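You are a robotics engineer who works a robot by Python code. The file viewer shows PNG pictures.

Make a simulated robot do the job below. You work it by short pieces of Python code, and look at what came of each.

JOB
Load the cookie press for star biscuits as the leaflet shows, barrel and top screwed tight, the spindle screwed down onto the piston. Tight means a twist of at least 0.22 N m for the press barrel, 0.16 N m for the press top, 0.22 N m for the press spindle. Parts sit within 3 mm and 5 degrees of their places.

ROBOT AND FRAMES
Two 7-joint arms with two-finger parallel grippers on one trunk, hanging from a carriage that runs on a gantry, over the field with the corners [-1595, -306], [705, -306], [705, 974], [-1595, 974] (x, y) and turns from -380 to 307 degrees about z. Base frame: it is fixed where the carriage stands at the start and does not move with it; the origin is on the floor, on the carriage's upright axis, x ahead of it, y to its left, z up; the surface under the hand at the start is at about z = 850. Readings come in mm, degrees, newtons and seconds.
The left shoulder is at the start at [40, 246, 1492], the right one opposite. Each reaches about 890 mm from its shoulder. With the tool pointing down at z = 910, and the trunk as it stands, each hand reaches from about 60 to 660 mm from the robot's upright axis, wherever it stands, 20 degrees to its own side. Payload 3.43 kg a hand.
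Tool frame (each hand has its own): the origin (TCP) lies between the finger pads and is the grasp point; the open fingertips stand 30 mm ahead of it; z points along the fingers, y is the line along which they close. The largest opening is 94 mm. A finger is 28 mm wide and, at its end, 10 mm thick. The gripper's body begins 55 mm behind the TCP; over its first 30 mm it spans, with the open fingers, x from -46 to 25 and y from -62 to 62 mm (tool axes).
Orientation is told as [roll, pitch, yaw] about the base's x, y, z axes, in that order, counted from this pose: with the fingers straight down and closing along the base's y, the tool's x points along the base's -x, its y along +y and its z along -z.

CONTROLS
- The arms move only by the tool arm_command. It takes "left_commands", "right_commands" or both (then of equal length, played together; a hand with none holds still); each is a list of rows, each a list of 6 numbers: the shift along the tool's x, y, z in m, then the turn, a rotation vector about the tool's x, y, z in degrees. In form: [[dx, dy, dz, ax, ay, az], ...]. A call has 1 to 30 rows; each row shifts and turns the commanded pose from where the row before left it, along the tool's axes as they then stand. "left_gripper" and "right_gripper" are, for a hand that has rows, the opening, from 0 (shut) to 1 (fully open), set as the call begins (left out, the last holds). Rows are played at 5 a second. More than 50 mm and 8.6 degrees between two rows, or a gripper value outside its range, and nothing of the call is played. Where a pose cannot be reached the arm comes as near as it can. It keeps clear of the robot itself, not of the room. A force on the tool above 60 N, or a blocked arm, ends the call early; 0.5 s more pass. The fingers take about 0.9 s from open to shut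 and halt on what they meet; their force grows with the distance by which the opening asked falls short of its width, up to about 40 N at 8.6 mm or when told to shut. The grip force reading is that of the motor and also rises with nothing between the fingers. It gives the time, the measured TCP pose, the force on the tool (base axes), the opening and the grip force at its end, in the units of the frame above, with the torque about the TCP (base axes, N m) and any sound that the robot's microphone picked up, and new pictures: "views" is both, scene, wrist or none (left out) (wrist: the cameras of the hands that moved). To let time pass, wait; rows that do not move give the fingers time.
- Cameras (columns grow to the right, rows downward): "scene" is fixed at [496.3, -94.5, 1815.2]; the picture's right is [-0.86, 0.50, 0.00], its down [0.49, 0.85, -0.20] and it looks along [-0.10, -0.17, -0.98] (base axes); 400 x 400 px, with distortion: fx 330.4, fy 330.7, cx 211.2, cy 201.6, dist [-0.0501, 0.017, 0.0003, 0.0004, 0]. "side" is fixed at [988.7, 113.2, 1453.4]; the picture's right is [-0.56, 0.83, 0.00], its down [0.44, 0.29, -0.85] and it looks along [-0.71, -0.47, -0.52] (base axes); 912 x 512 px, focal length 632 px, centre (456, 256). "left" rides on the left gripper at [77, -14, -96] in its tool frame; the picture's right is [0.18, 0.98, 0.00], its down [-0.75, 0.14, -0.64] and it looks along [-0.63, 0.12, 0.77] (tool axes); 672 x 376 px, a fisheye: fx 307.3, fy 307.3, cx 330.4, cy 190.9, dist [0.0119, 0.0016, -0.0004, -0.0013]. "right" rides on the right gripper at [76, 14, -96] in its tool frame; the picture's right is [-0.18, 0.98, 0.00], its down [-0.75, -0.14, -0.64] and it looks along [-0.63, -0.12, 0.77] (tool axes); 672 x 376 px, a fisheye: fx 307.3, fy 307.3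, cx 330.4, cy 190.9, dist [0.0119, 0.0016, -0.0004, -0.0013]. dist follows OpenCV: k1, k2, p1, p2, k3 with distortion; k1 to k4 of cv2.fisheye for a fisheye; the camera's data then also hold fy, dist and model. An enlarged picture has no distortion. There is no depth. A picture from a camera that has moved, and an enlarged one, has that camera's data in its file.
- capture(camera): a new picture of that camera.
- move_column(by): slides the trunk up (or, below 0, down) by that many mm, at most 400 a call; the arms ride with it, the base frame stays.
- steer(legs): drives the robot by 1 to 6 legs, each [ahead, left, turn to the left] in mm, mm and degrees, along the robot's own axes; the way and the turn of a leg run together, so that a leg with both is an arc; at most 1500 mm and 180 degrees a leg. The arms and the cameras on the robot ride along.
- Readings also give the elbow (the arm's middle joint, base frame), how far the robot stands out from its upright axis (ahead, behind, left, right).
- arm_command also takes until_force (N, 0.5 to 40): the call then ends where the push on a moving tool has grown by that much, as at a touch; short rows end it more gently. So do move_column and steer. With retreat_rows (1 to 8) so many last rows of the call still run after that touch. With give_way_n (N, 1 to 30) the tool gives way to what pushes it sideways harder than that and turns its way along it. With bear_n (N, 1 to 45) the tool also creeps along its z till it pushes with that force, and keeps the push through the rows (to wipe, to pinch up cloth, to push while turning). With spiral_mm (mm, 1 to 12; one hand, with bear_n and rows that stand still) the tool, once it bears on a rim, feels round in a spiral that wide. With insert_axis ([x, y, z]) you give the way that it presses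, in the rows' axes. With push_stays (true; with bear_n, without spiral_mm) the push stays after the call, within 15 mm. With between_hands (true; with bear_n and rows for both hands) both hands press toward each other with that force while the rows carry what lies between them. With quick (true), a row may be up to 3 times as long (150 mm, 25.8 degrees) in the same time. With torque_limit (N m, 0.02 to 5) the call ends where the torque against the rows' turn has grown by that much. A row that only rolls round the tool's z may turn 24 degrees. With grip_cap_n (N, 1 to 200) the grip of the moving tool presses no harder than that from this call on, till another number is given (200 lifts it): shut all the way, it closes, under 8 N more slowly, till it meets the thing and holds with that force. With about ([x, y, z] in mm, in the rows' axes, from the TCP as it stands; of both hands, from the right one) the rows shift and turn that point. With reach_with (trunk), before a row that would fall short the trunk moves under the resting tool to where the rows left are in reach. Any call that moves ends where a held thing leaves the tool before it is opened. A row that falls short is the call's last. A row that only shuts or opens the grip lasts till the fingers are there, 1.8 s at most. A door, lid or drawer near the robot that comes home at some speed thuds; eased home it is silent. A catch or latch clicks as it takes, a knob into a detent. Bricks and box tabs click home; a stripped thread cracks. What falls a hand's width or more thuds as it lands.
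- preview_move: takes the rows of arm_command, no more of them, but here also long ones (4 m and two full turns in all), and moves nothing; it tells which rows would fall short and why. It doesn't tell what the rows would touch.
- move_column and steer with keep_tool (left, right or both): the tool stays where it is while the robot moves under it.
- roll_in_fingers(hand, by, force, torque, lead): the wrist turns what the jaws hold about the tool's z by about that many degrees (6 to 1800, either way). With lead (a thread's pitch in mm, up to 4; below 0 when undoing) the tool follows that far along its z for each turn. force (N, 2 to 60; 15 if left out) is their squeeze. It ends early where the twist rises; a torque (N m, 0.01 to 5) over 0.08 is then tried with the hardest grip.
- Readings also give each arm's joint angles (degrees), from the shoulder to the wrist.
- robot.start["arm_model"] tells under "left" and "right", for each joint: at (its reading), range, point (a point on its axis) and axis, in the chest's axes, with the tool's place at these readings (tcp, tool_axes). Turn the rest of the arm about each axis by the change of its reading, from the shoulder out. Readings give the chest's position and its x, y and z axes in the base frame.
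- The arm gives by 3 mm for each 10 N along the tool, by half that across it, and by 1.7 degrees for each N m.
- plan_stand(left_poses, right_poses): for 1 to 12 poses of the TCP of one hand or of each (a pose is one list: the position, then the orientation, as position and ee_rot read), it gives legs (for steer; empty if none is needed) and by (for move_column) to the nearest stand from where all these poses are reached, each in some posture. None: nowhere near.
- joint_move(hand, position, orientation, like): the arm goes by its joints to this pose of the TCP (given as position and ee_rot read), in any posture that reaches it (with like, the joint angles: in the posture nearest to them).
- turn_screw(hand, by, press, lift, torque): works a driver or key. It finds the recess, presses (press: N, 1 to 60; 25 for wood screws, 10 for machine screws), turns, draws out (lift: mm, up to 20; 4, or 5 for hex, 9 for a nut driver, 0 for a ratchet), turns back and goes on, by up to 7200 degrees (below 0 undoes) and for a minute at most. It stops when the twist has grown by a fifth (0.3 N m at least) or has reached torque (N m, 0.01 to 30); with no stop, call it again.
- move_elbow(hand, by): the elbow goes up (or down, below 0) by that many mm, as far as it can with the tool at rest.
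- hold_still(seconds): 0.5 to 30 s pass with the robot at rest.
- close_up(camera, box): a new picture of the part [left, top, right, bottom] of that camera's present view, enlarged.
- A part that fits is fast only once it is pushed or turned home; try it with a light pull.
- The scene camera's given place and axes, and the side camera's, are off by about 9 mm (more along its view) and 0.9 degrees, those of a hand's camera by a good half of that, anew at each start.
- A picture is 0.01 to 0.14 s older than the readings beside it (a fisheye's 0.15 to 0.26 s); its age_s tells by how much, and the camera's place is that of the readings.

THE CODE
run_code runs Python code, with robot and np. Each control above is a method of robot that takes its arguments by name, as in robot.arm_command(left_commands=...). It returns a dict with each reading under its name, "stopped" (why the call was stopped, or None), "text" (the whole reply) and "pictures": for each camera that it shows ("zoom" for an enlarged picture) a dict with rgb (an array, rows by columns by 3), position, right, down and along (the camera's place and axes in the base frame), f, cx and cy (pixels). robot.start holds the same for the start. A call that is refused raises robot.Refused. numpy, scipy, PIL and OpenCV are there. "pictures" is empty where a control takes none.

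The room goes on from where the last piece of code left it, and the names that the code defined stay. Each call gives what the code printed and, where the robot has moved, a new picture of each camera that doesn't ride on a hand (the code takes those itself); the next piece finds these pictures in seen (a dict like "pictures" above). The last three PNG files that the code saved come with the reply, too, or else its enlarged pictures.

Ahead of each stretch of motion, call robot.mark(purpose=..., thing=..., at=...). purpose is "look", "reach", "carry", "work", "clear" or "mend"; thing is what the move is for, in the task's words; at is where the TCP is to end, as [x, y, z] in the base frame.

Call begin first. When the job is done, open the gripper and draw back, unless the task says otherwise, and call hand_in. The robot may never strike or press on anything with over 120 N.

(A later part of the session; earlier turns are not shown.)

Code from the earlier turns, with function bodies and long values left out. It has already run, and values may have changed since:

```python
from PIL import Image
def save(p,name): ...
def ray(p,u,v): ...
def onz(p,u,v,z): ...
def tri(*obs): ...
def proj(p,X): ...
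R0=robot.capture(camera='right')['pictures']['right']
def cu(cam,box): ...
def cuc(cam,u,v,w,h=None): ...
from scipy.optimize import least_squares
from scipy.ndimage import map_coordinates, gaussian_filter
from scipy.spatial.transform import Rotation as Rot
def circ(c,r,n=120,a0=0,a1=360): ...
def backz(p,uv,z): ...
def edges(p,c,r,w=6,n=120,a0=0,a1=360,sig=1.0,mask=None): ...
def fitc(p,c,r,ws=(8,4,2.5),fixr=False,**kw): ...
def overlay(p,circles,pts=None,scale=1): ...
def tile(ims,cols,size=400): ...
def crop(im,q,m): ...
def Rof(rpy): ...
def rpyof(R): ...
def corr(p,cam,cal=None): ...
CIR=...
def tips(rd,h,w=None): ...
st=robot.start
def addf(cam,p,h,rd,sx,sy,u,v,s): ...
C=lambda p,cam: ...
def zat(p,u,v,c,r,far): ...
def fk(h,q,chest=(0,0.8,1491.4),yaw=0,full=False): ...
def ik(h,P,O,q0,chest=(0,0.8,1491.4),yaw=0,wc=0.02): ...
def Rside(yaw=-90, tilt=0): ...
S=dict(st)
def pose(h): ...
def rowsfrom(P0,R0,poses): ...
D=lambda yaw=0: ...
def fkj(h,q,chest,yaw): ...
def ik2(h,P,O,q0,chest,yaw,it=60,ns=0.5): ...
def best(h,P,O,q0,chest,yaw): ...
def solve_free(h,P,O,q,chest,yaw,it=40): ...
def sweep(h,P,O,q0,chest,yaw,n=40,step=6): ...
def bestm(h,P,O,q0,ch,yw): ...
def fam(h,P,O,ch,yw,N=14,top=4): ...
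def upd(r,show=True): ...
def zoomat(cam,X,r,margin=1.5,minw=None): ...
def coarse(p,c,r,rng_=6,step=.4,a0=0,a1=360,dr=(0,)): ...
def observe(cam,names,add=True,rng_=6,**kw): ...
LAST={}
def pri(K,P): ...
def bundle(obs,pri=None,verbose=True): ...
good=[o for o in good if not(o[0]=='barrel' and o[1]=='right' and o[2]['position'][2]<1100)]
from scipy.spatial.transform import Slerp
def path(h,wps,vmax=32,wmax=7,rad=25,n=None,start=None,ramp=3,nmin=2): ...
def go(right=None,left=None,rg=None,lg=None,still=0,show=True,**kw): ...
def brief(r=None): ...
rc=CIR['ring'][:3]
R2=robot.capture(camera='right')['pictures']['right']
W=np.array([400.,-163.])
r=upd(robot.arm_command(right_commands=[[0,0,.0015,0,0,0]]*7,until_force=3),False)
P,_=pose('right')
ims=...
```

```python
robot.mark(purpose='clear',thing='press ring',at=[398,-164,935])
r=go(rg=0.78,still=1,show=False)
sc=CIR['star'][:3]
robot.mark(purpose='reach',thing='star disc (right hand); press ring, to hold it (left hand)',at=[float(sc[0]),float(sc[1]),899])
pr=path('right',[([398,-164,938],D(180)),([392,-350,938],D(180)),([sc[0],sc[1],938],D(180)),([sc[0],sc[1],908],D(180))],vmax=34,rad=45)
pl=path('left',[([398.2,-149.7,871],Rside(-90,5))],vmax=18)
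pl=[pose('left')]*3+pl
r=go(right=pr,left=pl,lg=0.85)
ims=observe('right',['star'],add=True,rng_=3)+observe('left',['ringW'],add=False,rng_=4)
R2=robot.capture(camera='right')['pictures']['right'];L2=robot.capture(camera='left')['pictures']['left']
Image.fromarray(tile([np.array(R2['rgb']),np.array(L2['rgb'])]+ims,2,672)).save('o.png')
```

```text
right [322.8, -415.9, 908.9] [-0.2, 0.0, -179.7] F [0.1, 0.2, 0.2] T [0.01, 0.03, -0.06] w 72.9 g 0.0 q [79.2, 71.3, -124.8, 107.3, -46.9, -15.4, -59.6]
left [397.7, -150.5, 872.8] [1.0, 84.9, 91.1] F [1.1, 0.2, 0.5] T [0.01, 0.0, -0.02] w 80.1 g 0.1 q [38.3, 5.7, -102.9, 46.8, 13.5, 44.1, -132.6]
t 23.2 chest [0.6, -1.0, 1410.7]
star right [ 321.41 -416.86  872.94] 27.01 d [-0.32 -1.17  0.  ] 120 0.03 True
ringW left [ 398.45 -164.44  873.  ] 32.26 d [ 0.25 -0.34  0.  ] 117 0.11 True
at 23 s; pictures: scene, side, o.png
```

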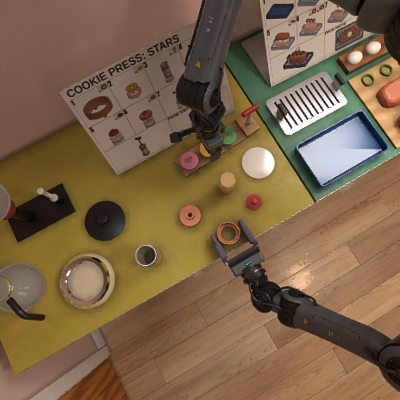

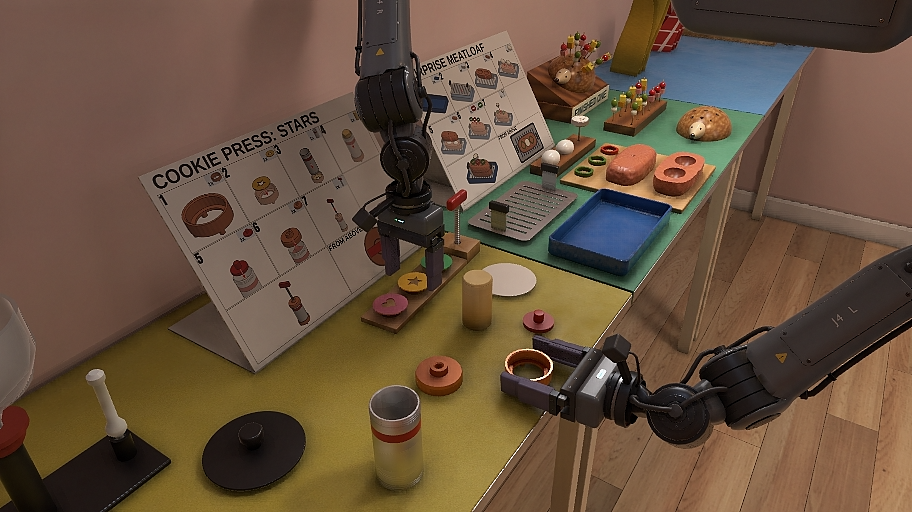

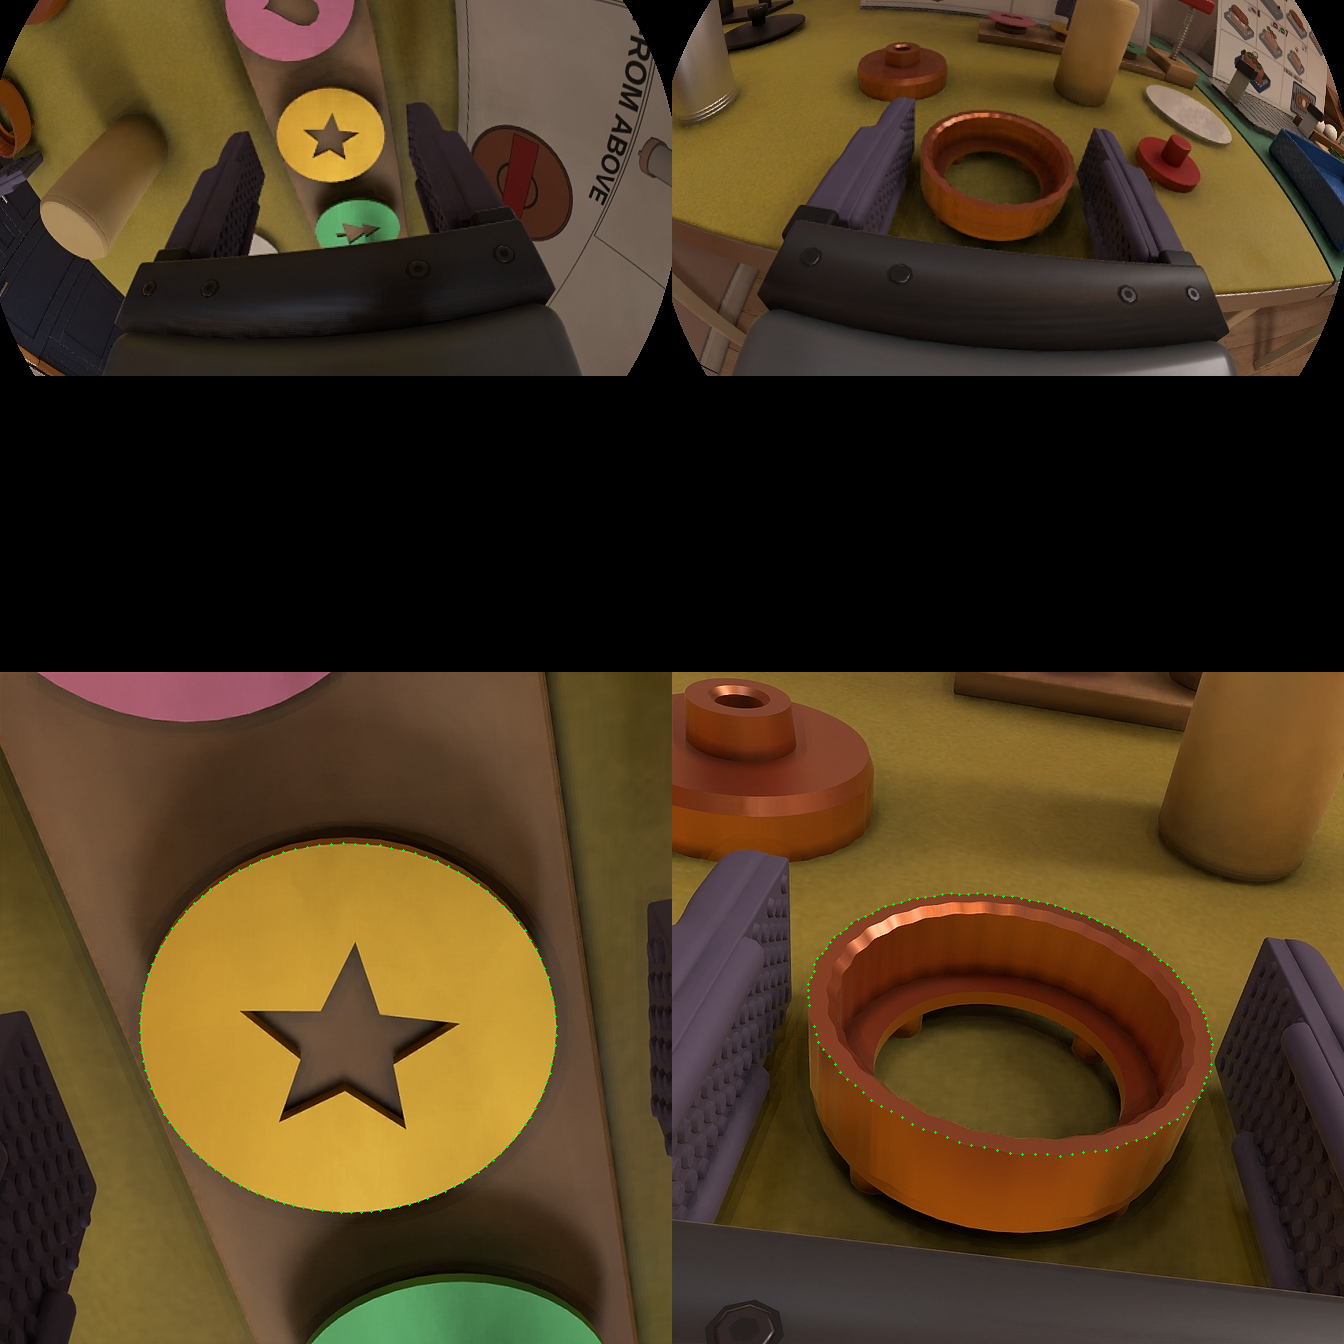

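```python
def withr(cam,nm,rtrue):
    """place of the last fitted circle, its depth set by its known radius"""
    c,r,p=LAST[nm];o=corr(p,cam)['position'];return o+(c-o)*rtrue/r
X=withr('right','star',27.2);print(X)
P,_=pose('right');Pl,_=pose('left')
pr=path('right',[([X[0],X[1],X[2]+25.5],D(180))],n=4)
pl=path('left',[([398.4,Pl[1],871.5],Rside(-90,5))],n=2)
r=go(right=pr,left=pl,lg=0,rg=0.68,still=2,grip_cap_n=200)
ims=observe('right',['star'],add=False,rng_=3);X=withr('right','star',27.2);print(X,X-pose('right')[0])
ims+=observe('left',['ringW'],add=False,rng_=3);print(withr('left','ringW',32.3))
ims.append(np.array(zoomat('side',X,40)['rgb']))
Image.fromarray(tile(ims,3,640)).save('o.png')
```

```text
[ 320.87 -416.76  871.99]
 
right [322.3, -416.9, 898.2] [-0.1, 0.1, 179.9] F [0.0, -0.4, 0.1] T [-0.01, 0.0, -0.01] w 64.0 g 0.0 q [76.2, 70.8, -123.1, 105.8, -45.8, -15.7, -60.0]
left [398.8, -149.9, 871.1] [0.4, 84.9, 90.4] F [0.4, 0.3, -0.1] T [-0.01, -0.01, 0.0] w 63.9 g 40.1 q [38.3, 5.6, -102.9, 46.6, 13.6, 44.2, -132.6]
t 24.5 chest [-0.5, -0.2, 1409.7]
star right [ 320.77 -414.93  872.94] 27.49 d [-0.96  0.76  0.  ] 120 0.0 True
[ 321.55 -415.1   874.22] [ -0.75   1.8  -23.98]
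ringW left [ 398.6  -164.55  873.  ] 32.66 d [ 0.4  -0.45  0.  ] 114 0.12 True
[ 398.72 -163.43  873.83]
at 25 s; pictures: scene, side, o.png
```

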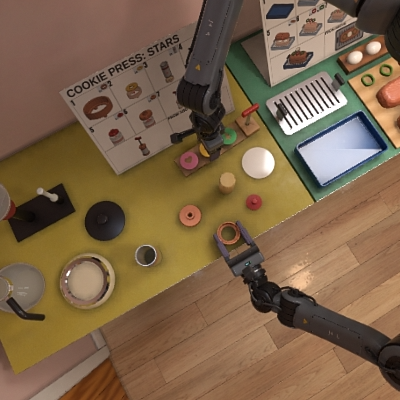

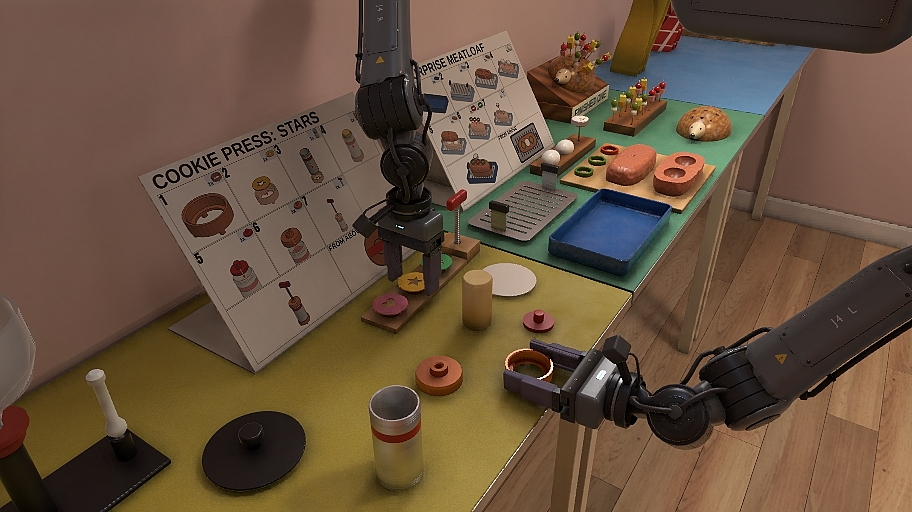

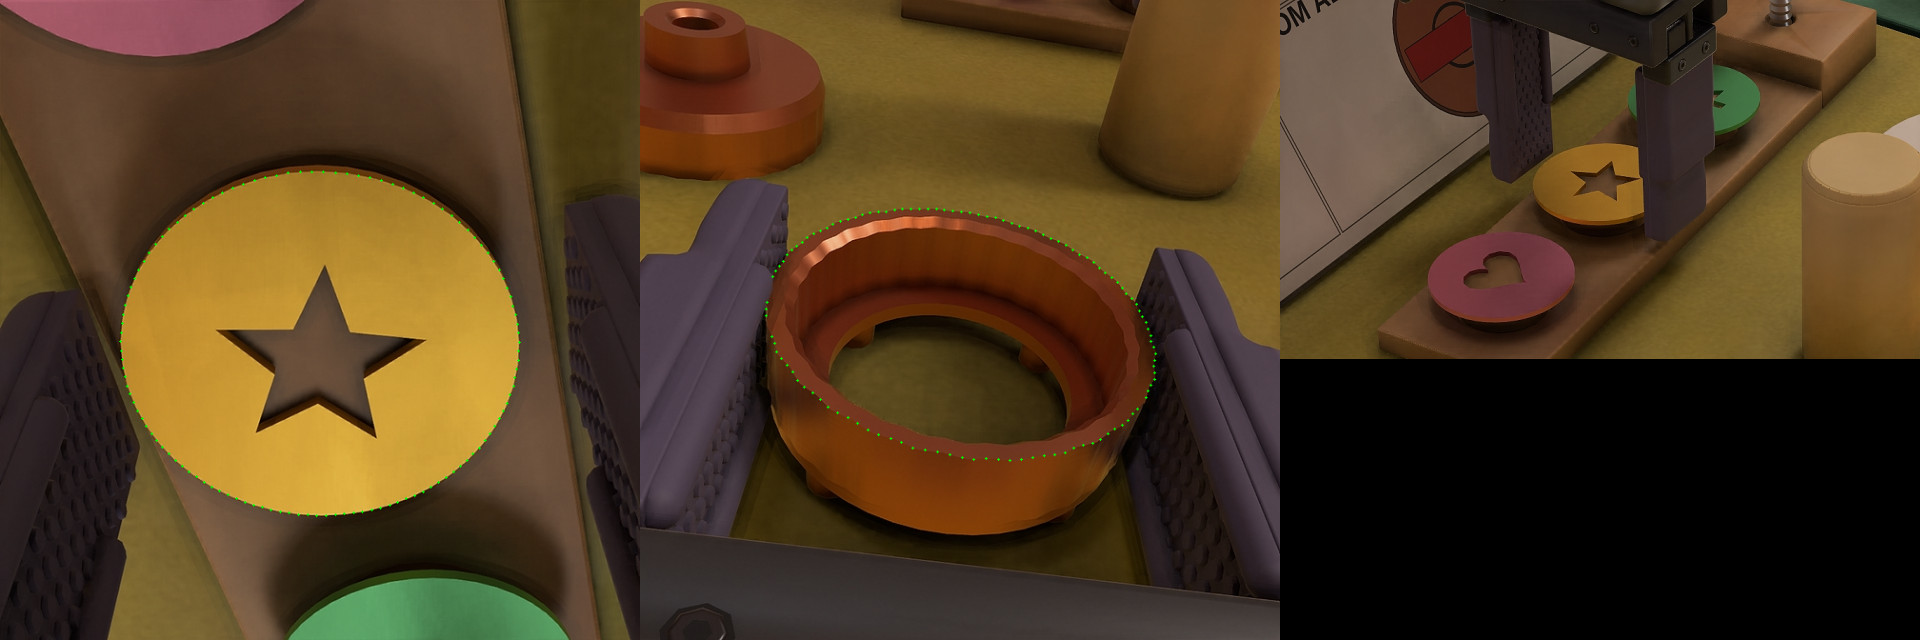

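```python
for k in range(3):
    r=robot.capture(camera='right'); p=r['pictures']['right']
    P,R=pose('right'); print(R.T@(np.array(p['position'])-P), p['position'], R.T@np.array(p['along']), r.get('right_position'), p['age_s'])
p=LAST['star'][2];print(p['position'])
print(R.T@(np.array(R2['position'])-np.array([322.8,-415.9,908.9])))
print(R0['position']-np.array(st['right_position']))
print(r.keys())
```

```text
[ 76.29  14.6  -95.29] [ 398.4 -431.8  993.6] [-0.63 -0.12  0.77] None 0.236
[ 76.29  14.6  -95.29] [ 398.4 -431.8  993.6] [-0.63 -0.12  0.77] None 0.236
[ 76.29  14.6  -95.29] [ 398.4 -431.8  993.6] [-0.63 -0.12  0.77] None 0.236
[ 398.4 -431.8  993.6]
[ 77.19  14.8  -95.49]
[-76.6  14.7  95.2]
dict_keys(['stopped', 'text', 'taken', 'pictures'])
at 25 s; pictures: none, as the robot has not moved
```

```python
P,R=pose('right')
r=go(right=[(P+[-0.5,1.4,1.0],R)],rg=0,still=4,grip_cap_n=12)
OFF={'right':np.array([76.7,14.7,-95.3])}
def rel(cam,nm,rtrue,h='right'):
    X=withr(cam,nm,rtrue);p=LAST[nm][2];P,R=pose(h)
    if cam==h and h in OFF: P=np.array(p['position'])-R@OFF[h]
    return X-P
ims=observe('right',['star'],add=False,rng_=3);print(rel('right','star',27.2))
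ims.append(np.array(zoomat('side',X,40)['rgb']))
Image.fromarray(tile(ims,2,640)).save('o.png')
```

```text
right [321.5, -414.5, 899.3] [0.0, 0.1, 179.8] F [0.0, -0.4, 0.3] T [-0.02, 0.03, -0.04] w 53.3 g 11.3 q [76.2, 70.8, -122.9, 106.2, -46.1, -16.1, -59.6]
left [398.7, -150.0, 871.1] [0.5, 84.9, 90.5] F [0.1, -0.3, -0.3] T [-0.01, -0.02, -0.01] w 63.9 g 40.1 q [38.3, 5.6, -102.9, 46.6, 13.6, 44.2, -132.6]
t 25.8 chest [-0.5, -0.2, 1409.7]
star right [ 321.78 -414.57  872.94] 27.52 d [0.05 1.11 0.  ] 118 0.01 True
[  0.32  -0.61 -24.98]
at 26 s; pictures: scene, side, o.png
```

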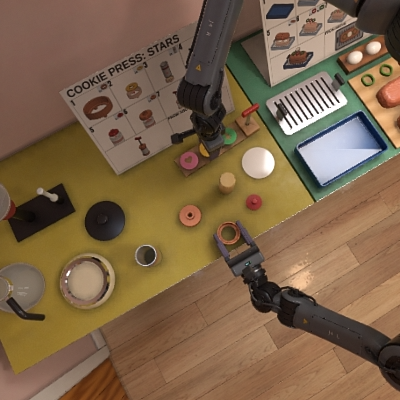

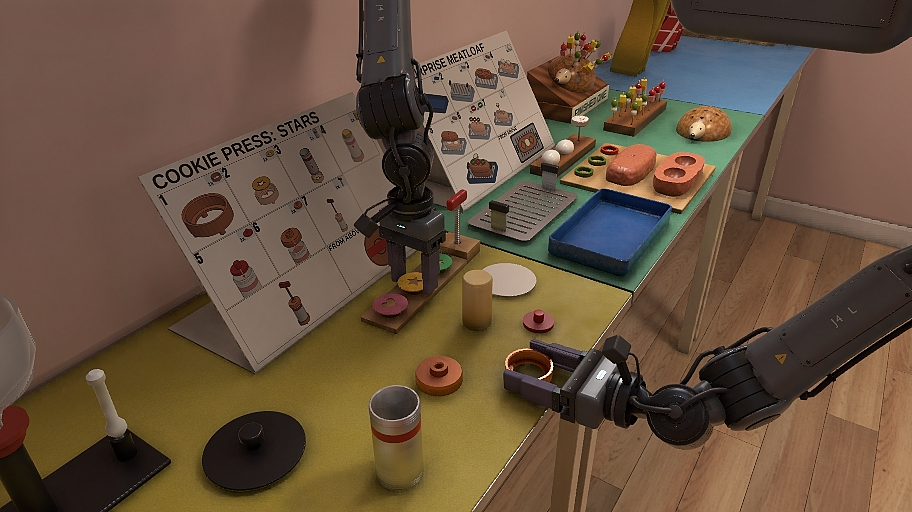

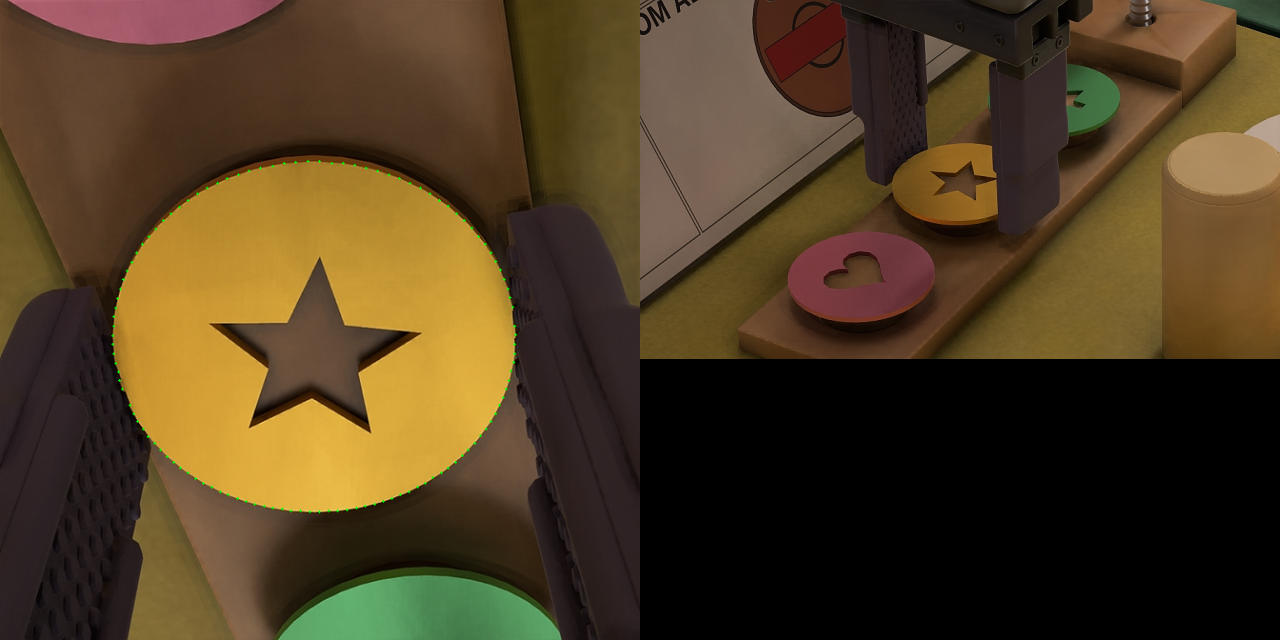

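```python
robot.mark(purpose='carry',thing='star disc',at=[398.5,-164,903.5])
P,R=pose('right')
r=go(right=path('right',[([P[0],P[1],938],D(180)),([392,-350,938],D(180)),([398.3,-164,938],D(180)),([398.3,-164,912],D(180))],vmax=32,rad=45))
P,R=pose('right')
CIR['held']=np.array([P[0],P[1],P[2]-25,27.2])
ims=observe('right',['held'],add=False,rng_=3);print(rel('right','held',27.2))
ims+=observe('right',['ringW'],add=False,rng_=3);print(rel('right','ringW',32.3))
ims+=observe('left',['held','ringW'],add=False,rng_=3)
ims+=observe('side',['held','ringW'],add=False,rng_=3)
Image.fromarray(tile(ims,3,600)).save('o.png')
```

```text
right [398.5, -165.1, 909.3] [0.2, -0.1, -179.6] F [-0.1, 0.2, -0.1] T [0.0, 0.01, -0.01] w 53.3 g 11.2 q [73.3, 32.6, -111.8, 99.1, -61.5, -18.5, -25.9]
left [398.6, -150.0, 871.1] [0.4, 84.9, 90.4] F [-0.6, -0.2, -0.2] T [0.02, 0.01, 0.01] w 63.9 g 40.1 q [38.3, 5.6, -102.9, 46.6, 13.6, 44.2, -132.6]
t 28.9 chest [-0.6, -0.2, 1409.7]
held right [ 397.99 -164.61  884.3 ] 27.36 d [-0.51  0.49  0.  ] 107 0.02 True
[  0.38  -0.22 -24.77]
ringW right [ 395.42 -163.84  873.  ] 32.59 d [-2.78  0.26  0.  ] 34 0.1 False
[ -1.94   0.51 -35.59]
held left [ 397.91 -167.79  884.3 ] 27.84 d [-0.59 -2.69  0.  ] 21 0.12 False
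ringW left [ 398.46 -164.55  873.  ] 32.65 d [ 0.26 -0.45  0.  ] 72 0.12 True
held side [ 397.26 -165.14  884.3 ] 27.28 d [-1.24 -0.04  0.  ] 87 0.06 True
ringW side [ 397.95 -163.44  873.  ] 32.86 d [-0.25  0.66  0.  ] 36 0.1 False
at 29 s; pictures: scene, side, o.png
```

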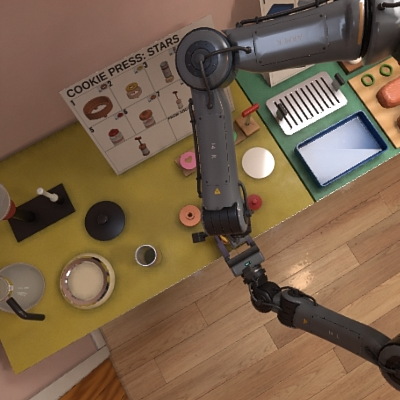

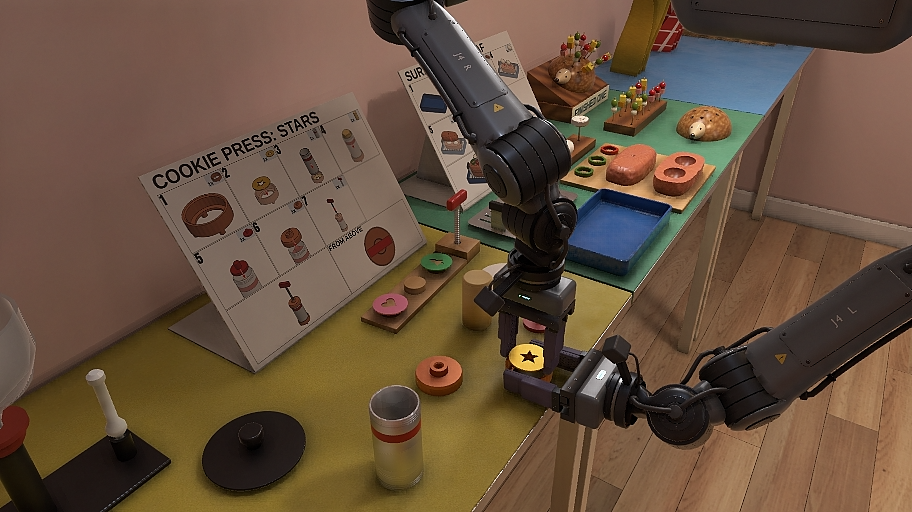

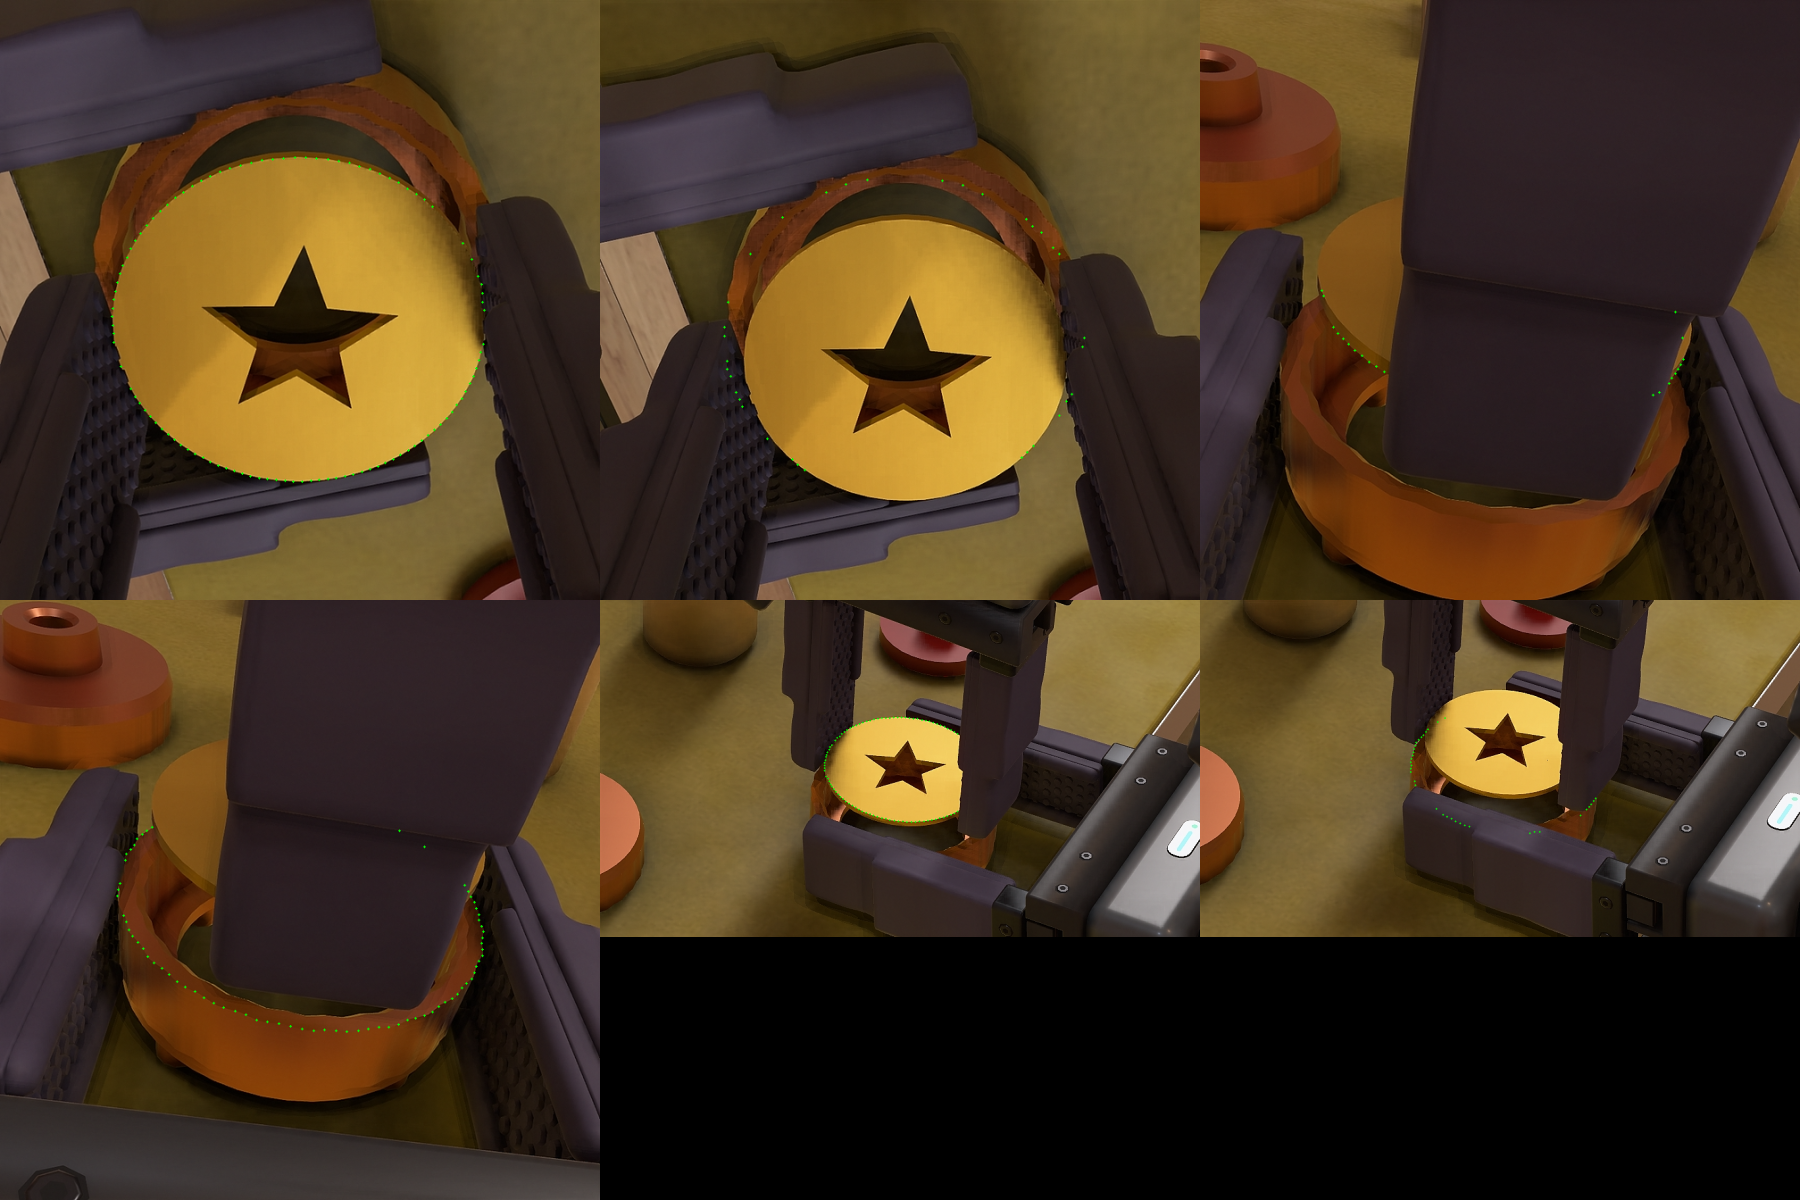

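```python
def joint(fits,c0,r,fixz=None,fixr=True):
    """one circle through edge points of several pictures: [(corrected pic,E)]"""
    def f(x):
        z=fixz if fixz is not None else x[2];rr=r if fixr else x[3]
        return np.concatenate([(np.linalg.norm(backz(p,E,z)[:,:2]-x[:2],axis=1)-rr)/np.sqrt(len(E))*8 for p,E in fits])
    return least_squares(f,[*c0,r],loss='soft_l1',f_scale=.2).x
pL=corr(zoomat('left',[398,-164,880],33,1.3),'left');pS=corr(zoomat('side',[398,-164,880],33),'side');pR=corr(zoomat('right',[398,-164,875],33,1.35),'right')
cS,rS,ES,_=fitc(pS,[397.3,-165.1,884.3],27.25,ws=(2,2))
ims=[]
for dz in (0,):
    ims.append(overlay(pL,[([398.3,-164.6,885.3],27.2),([398.3,-164.6,883.3],27.2)],scale=1.5))
ims.append(overlay(pR,[([398.,-164.,873.3],32.3),([398,-164,857.6],22),([398,-164,855],22),([398,-164,873.3],29.6)],scale=1.5))
Image.fromarray(tile(ims,2,1000)).save('o.png')
```

```text
at 29 s; pictures: o.png
```

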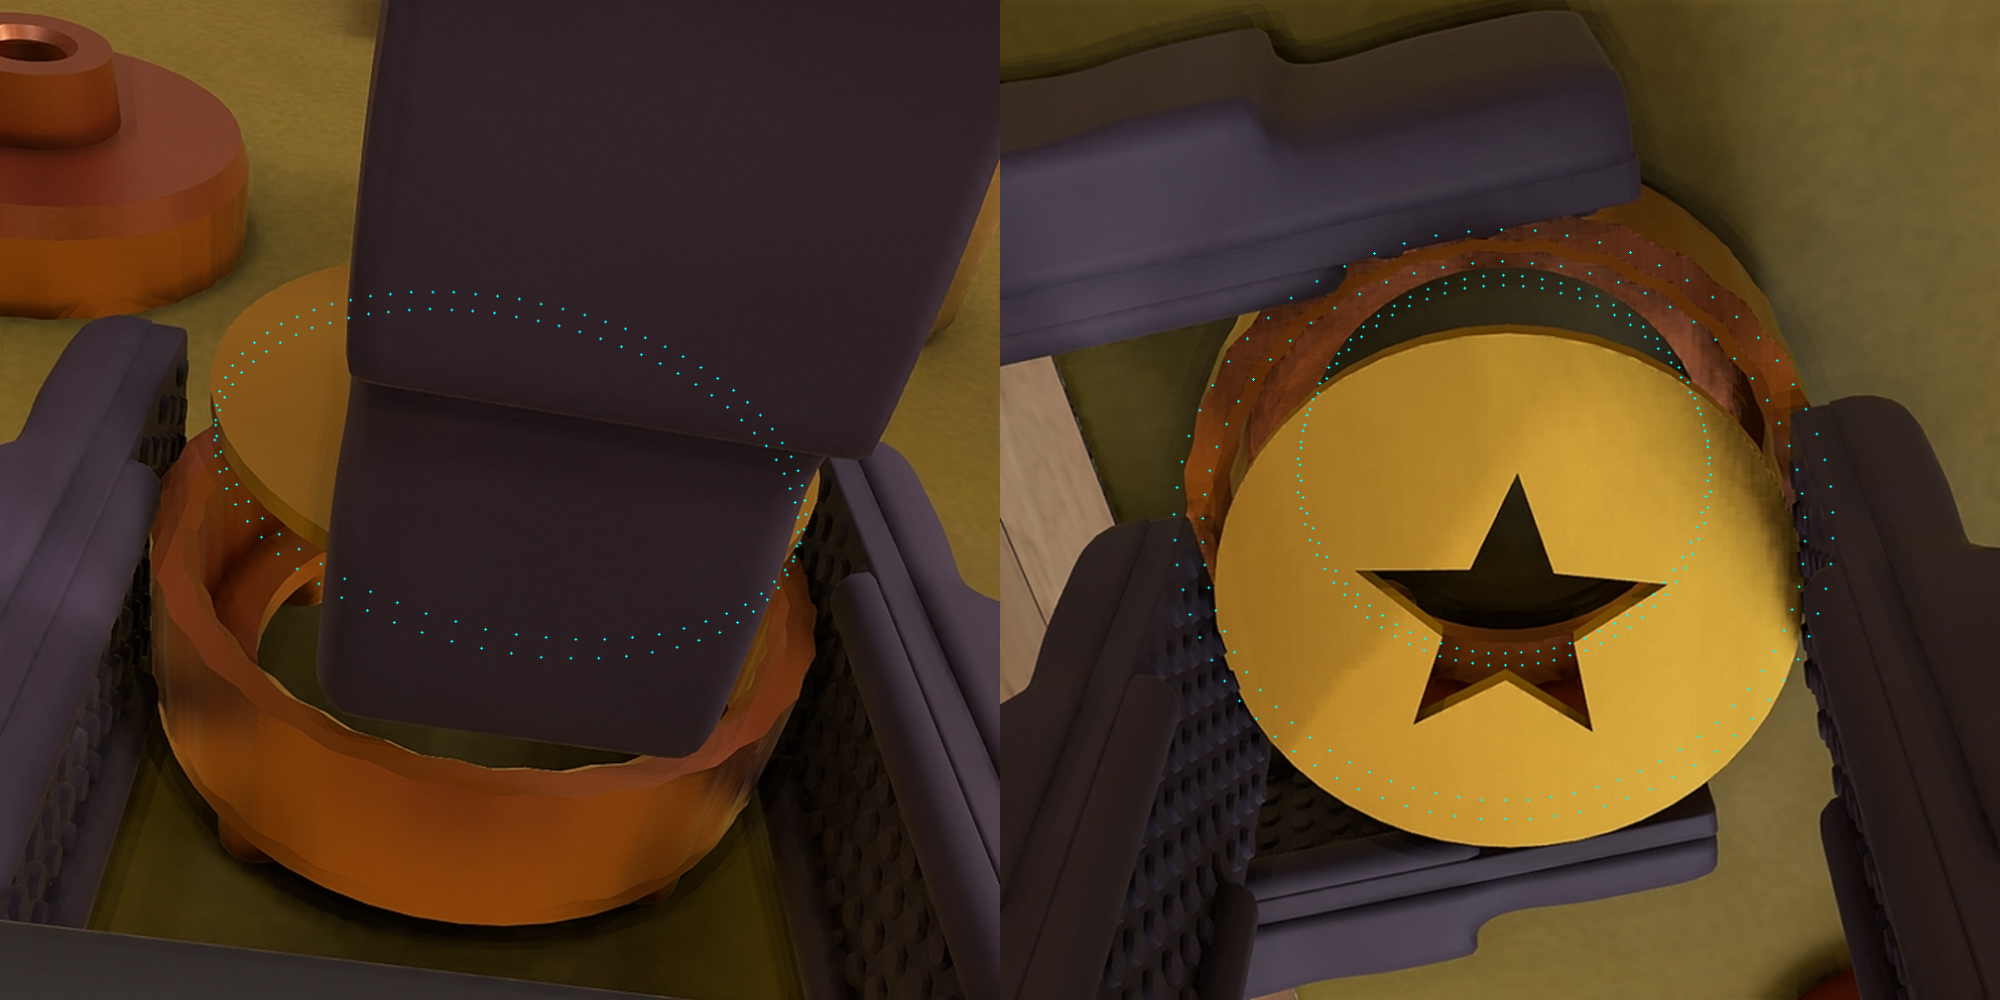

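```python
def snap(p,pts,c,w=4,sig=1.):
    """move rough edge points to the strongest edge along the circle's normal"""
    im=gaussian_filter(np.array(p['rgb']).astype(float),(sig,sig,0));out=[];s=np.arange(-w,w+.01,.2)
    for q in np.array(pts,float):
        X=backz(p,[q],c[2])[0];d=X-c;t=np.array([-d[1],d[0],0])/np.linalg.norm(d)
        T=proj(p,X+.1*t)[0]-q;T/=np.linalg.norm(T);nn=np.array([T[1],-T[0]]);P_=q+s[:,None]*nn
        v=np.stack([map_coordinates(im[...,k],[P_[:,1],P_[:,0]],order=1) for k in range(3)],1)
        out.append(P_[gaussian_filter(np.linalg.norm(np.gradient(v,axis=0),axis=1),2).argmax()])
    return np.array(out)
def fit3(items,c0):
    """items: (corrected pic, points, dz, r) ; returns the common centre"""
    f=lambda x:np.concatenate([(np.linalg.norm(backz(p,E,x[2]+dz)[:,:2]-x[:2],axis=1)-r)*3/np.sqrt(len(E)) for p,E,dz,r in items])
    s=least_squares(f,c0,loss='soft_l1',f_scale=.2);return s.x,np.abs(s.fun).mean(),np.sqrt(np.diag(np.linalg.pinv(s.jac.T@s.jac)))*.15
k=.672
A=(np.array([(1320,378),(1360,318),(1420,283),(1500,267),(1580,283),(1640,318),(1690,378),(1505,628),(1460,623),(1560,622)])-[1000,0])*k
B=(np.array([(1186,475),(1215,375),(1255,322),(1190,520),(1700,268),(1760,325),(1795,390)])-[1000,0])*k
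A=snap(pR,A,np.array([398,-164,854.]),3);B=snap(pR,B,np.array([398,-164,870.]),3)
ringR=fit3([(pR,A,-15.5,22),(pR,B,0,32.3)],[398,-164,870]);print('ring in right cam',ringR)
c,r_,ER,_=fitc(pR,[398,-164.6,884.3],27.36,ws=(3,2));discR=fit3([(pR,ER,0,27.2)],c);print('disc in right cam',discR, 'ring-disc',ringR[0]-discR[0])
E1=snap(pL,np.array([(211,385),(220,342),(250,303),(300,276),(340,266),(222,430),(260,480),(320,524),(819,490),(812,530),(790,570)])*k,np.array([398,-164,888.]),3)
print('disc left only',fit3([(pL,E1,0,27.2)],[398,-164,888]),'left+side',fit3([(pL,E1,0,27.2),(pS,ES,0,27.2)],[398,-164,888]))
print('ring left',withr('left','ringW',32.3) if False else '')
c,r_,EL,_=fitc(pL,[398.5,-164.5,873],32.6,ws=(3,2),a0=-10,a1=200);print('ring left',fit3([(pL,EL,0,32.3)],c))
Image.fromarray(tile([overlay(pL,[],np.vstack([E1,EL]),1.5),overlay(pR,[(ringR[0],32.3),(ringR[0]-[0,0,15.5],22)],np.vstack([A,B]),1.5)],2,900)).save('o.png')
```

```text
ring in right cam (array([ 397.34, -163.93,  864.55]), np.float64(0.29851791090739993), array([0.18, 0.09, 0.48]))
disc in right cam (array([ 398.38, -164.64,  884.83]), np.float64(0.00823722754631194), array([0.15, 0.08, 0.23])) ring-disc [ -1.04   0.72 -20.28]
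disc left only (array([ 398.54, -163.26,  889.88]), np.float64(0.14572386754619054), array([0.08, 0.3 , 0.18])) left+side (array([ 400.05, -163.76,  887.09]), np.float64(0.25088118370968027), array([0.13, 0.12, 0.14]))
ring left 
ring left (array([ 398.59, -163.43,  873.88]), np.float64(0.032285748083532816), array([0.09, 0.2 , 0.23]))
at 29 s; pictures: o.png
```

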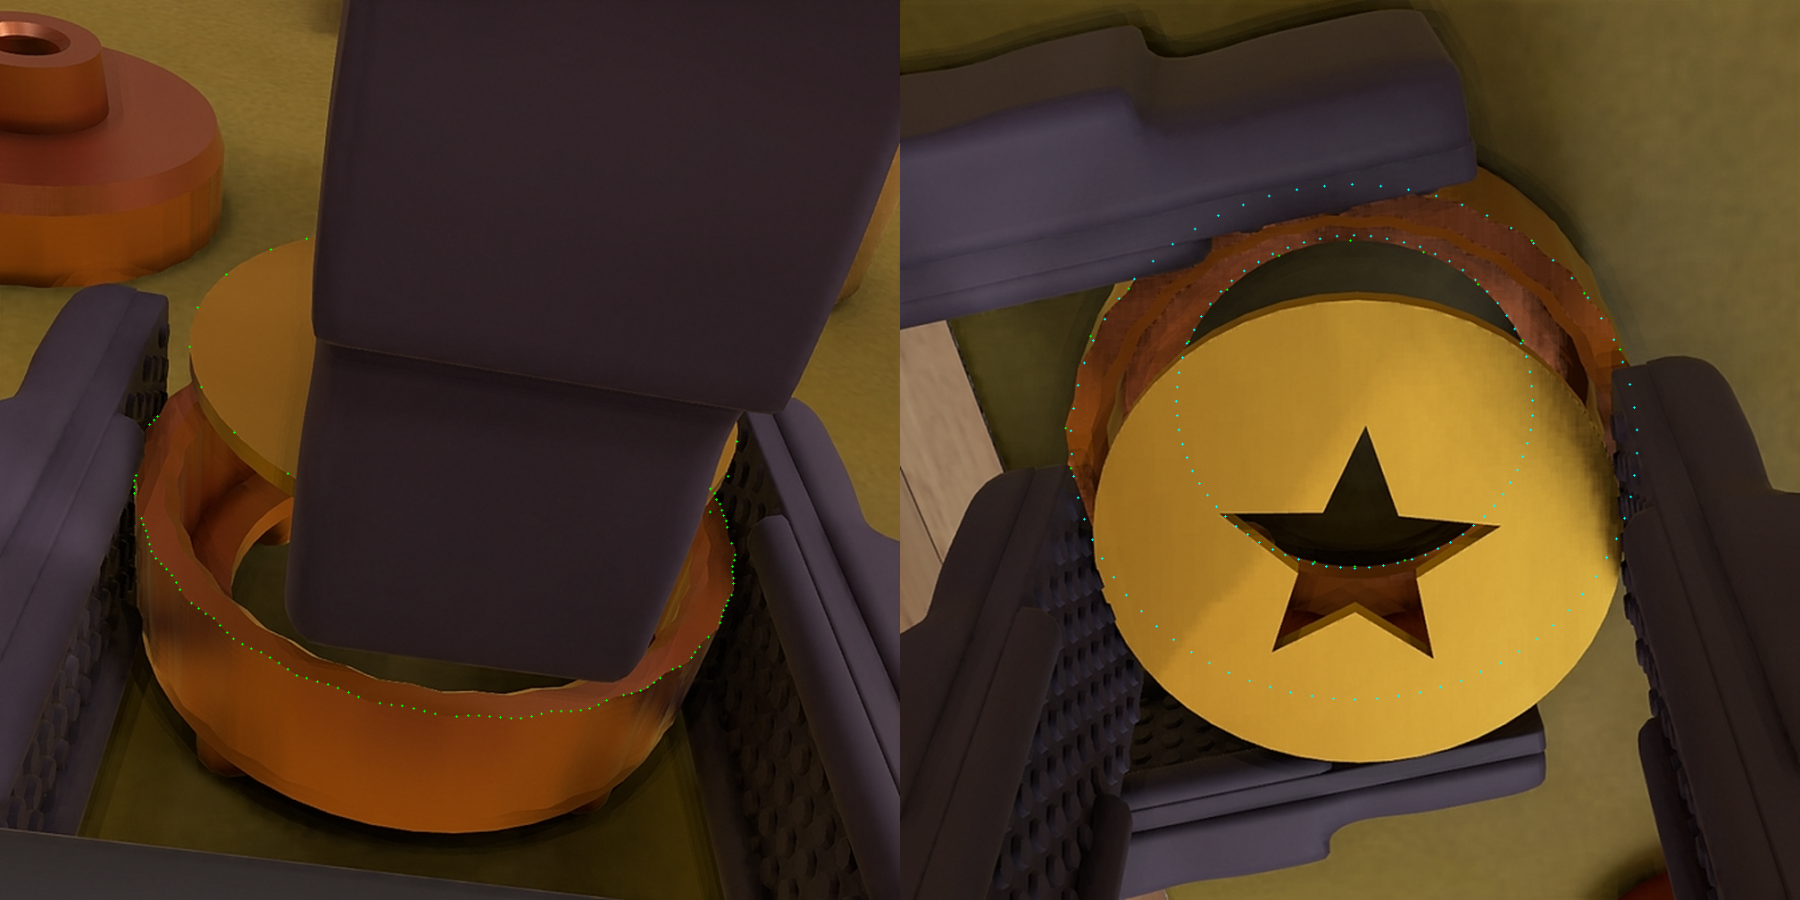

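```python
def nudge(h,d,n=2,**kw):
    R=pose(h)[1];v=R.T@np.array(d,float)/1000/n
    r=upd(robot.arm_command(**{h+'_commands':[[float(a) for a in v]+[0,0,0]]*n},**kw),False);brief(r);return r
R=pose('right')[1]
rows=[[*(R.T@np.array([-.3,.15,-2.])/1000),0,0,0]]*2+[[0,0,.0013,0,0,0]]*8
r=upd(robot.arm_command(right_commands=[[float(a) for a in x] for x in rows],until_force=2),False);brief(r)
pL=corr(zoomat('left',[398,-164,876],33,1.3),'left');pS=corr(zoomat('side',[398,-164,876],33),'side');pR=corr(zoomat('right',[398,-164,875],33,1.35),'right')
P,R=pose('right')
c,r_=coarse(pS,[398.5,-164,878],27.25,4,.3);cS,rS,ES,m=fitc(pS,c,27.25,ws=(2,2));print('disc side',cS,rS,m)
c,r_=coarse(pR,[P[0],P[1],P[2]-25],27.3,3,.3);c,r_,ER,_=fitc(pR,c,27.3,ws=(3,2));discR=fit3([(pR,ER,0,27.2)],c)[0];print('disc right',discR)
Image.fromarray(tile([overlay(pL,[([398.59,-163.43,873.88],32.3),([398.59,-163.43,878.9],27.2)],None,1.5),overlay(pR,[(discR-[0,0,5],32.3),(discR-[0,0,5+15.5],22)],None,1.5),overlay(pS,[([399,-164,873],32.3)],ES,1.5)],2,900)).save('o.png')
```

```text
stopped in row 6 (right hand): the force on the tool changed by as much as was asked; the commanded pose now lies on the row's line, as far along as the tool got STOP stopped in row 6 (right hand): the force on the tool changed by as much as was asked; the commanded pose now lies on the row's line, as far along as the tool got
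right [397.6, -164.2, 904.3] [0.1, 0.0, -179.6] F [0.3, -0.3, 0.4] T [0.04, 0.05, -0.04] w 53.3 g 11.3 q [72.7, 32.4, -111.9, 98.4, -60.8, -18.8, -26.5]
left [398.7, -150.0, 871.1] [0.5, 84.9, 90.5] F [-0.9, 0.3, 0.1] T [0.0, 0.02, -0.01] w 63.9 g 40.4 q [38.3, 5.6, -102.9, 46.6, 13.6, 44.2, -132.6]
t 30.6 chest [-0.5, -0.2, 1409.7]
disc side [ 396.76 -164.68  878.  ] 27.260159544535682 0.009497581122138499
disc right [ 397.17 -164.17  879.25]
at 31 s; pictures: scene, side, o.png
```

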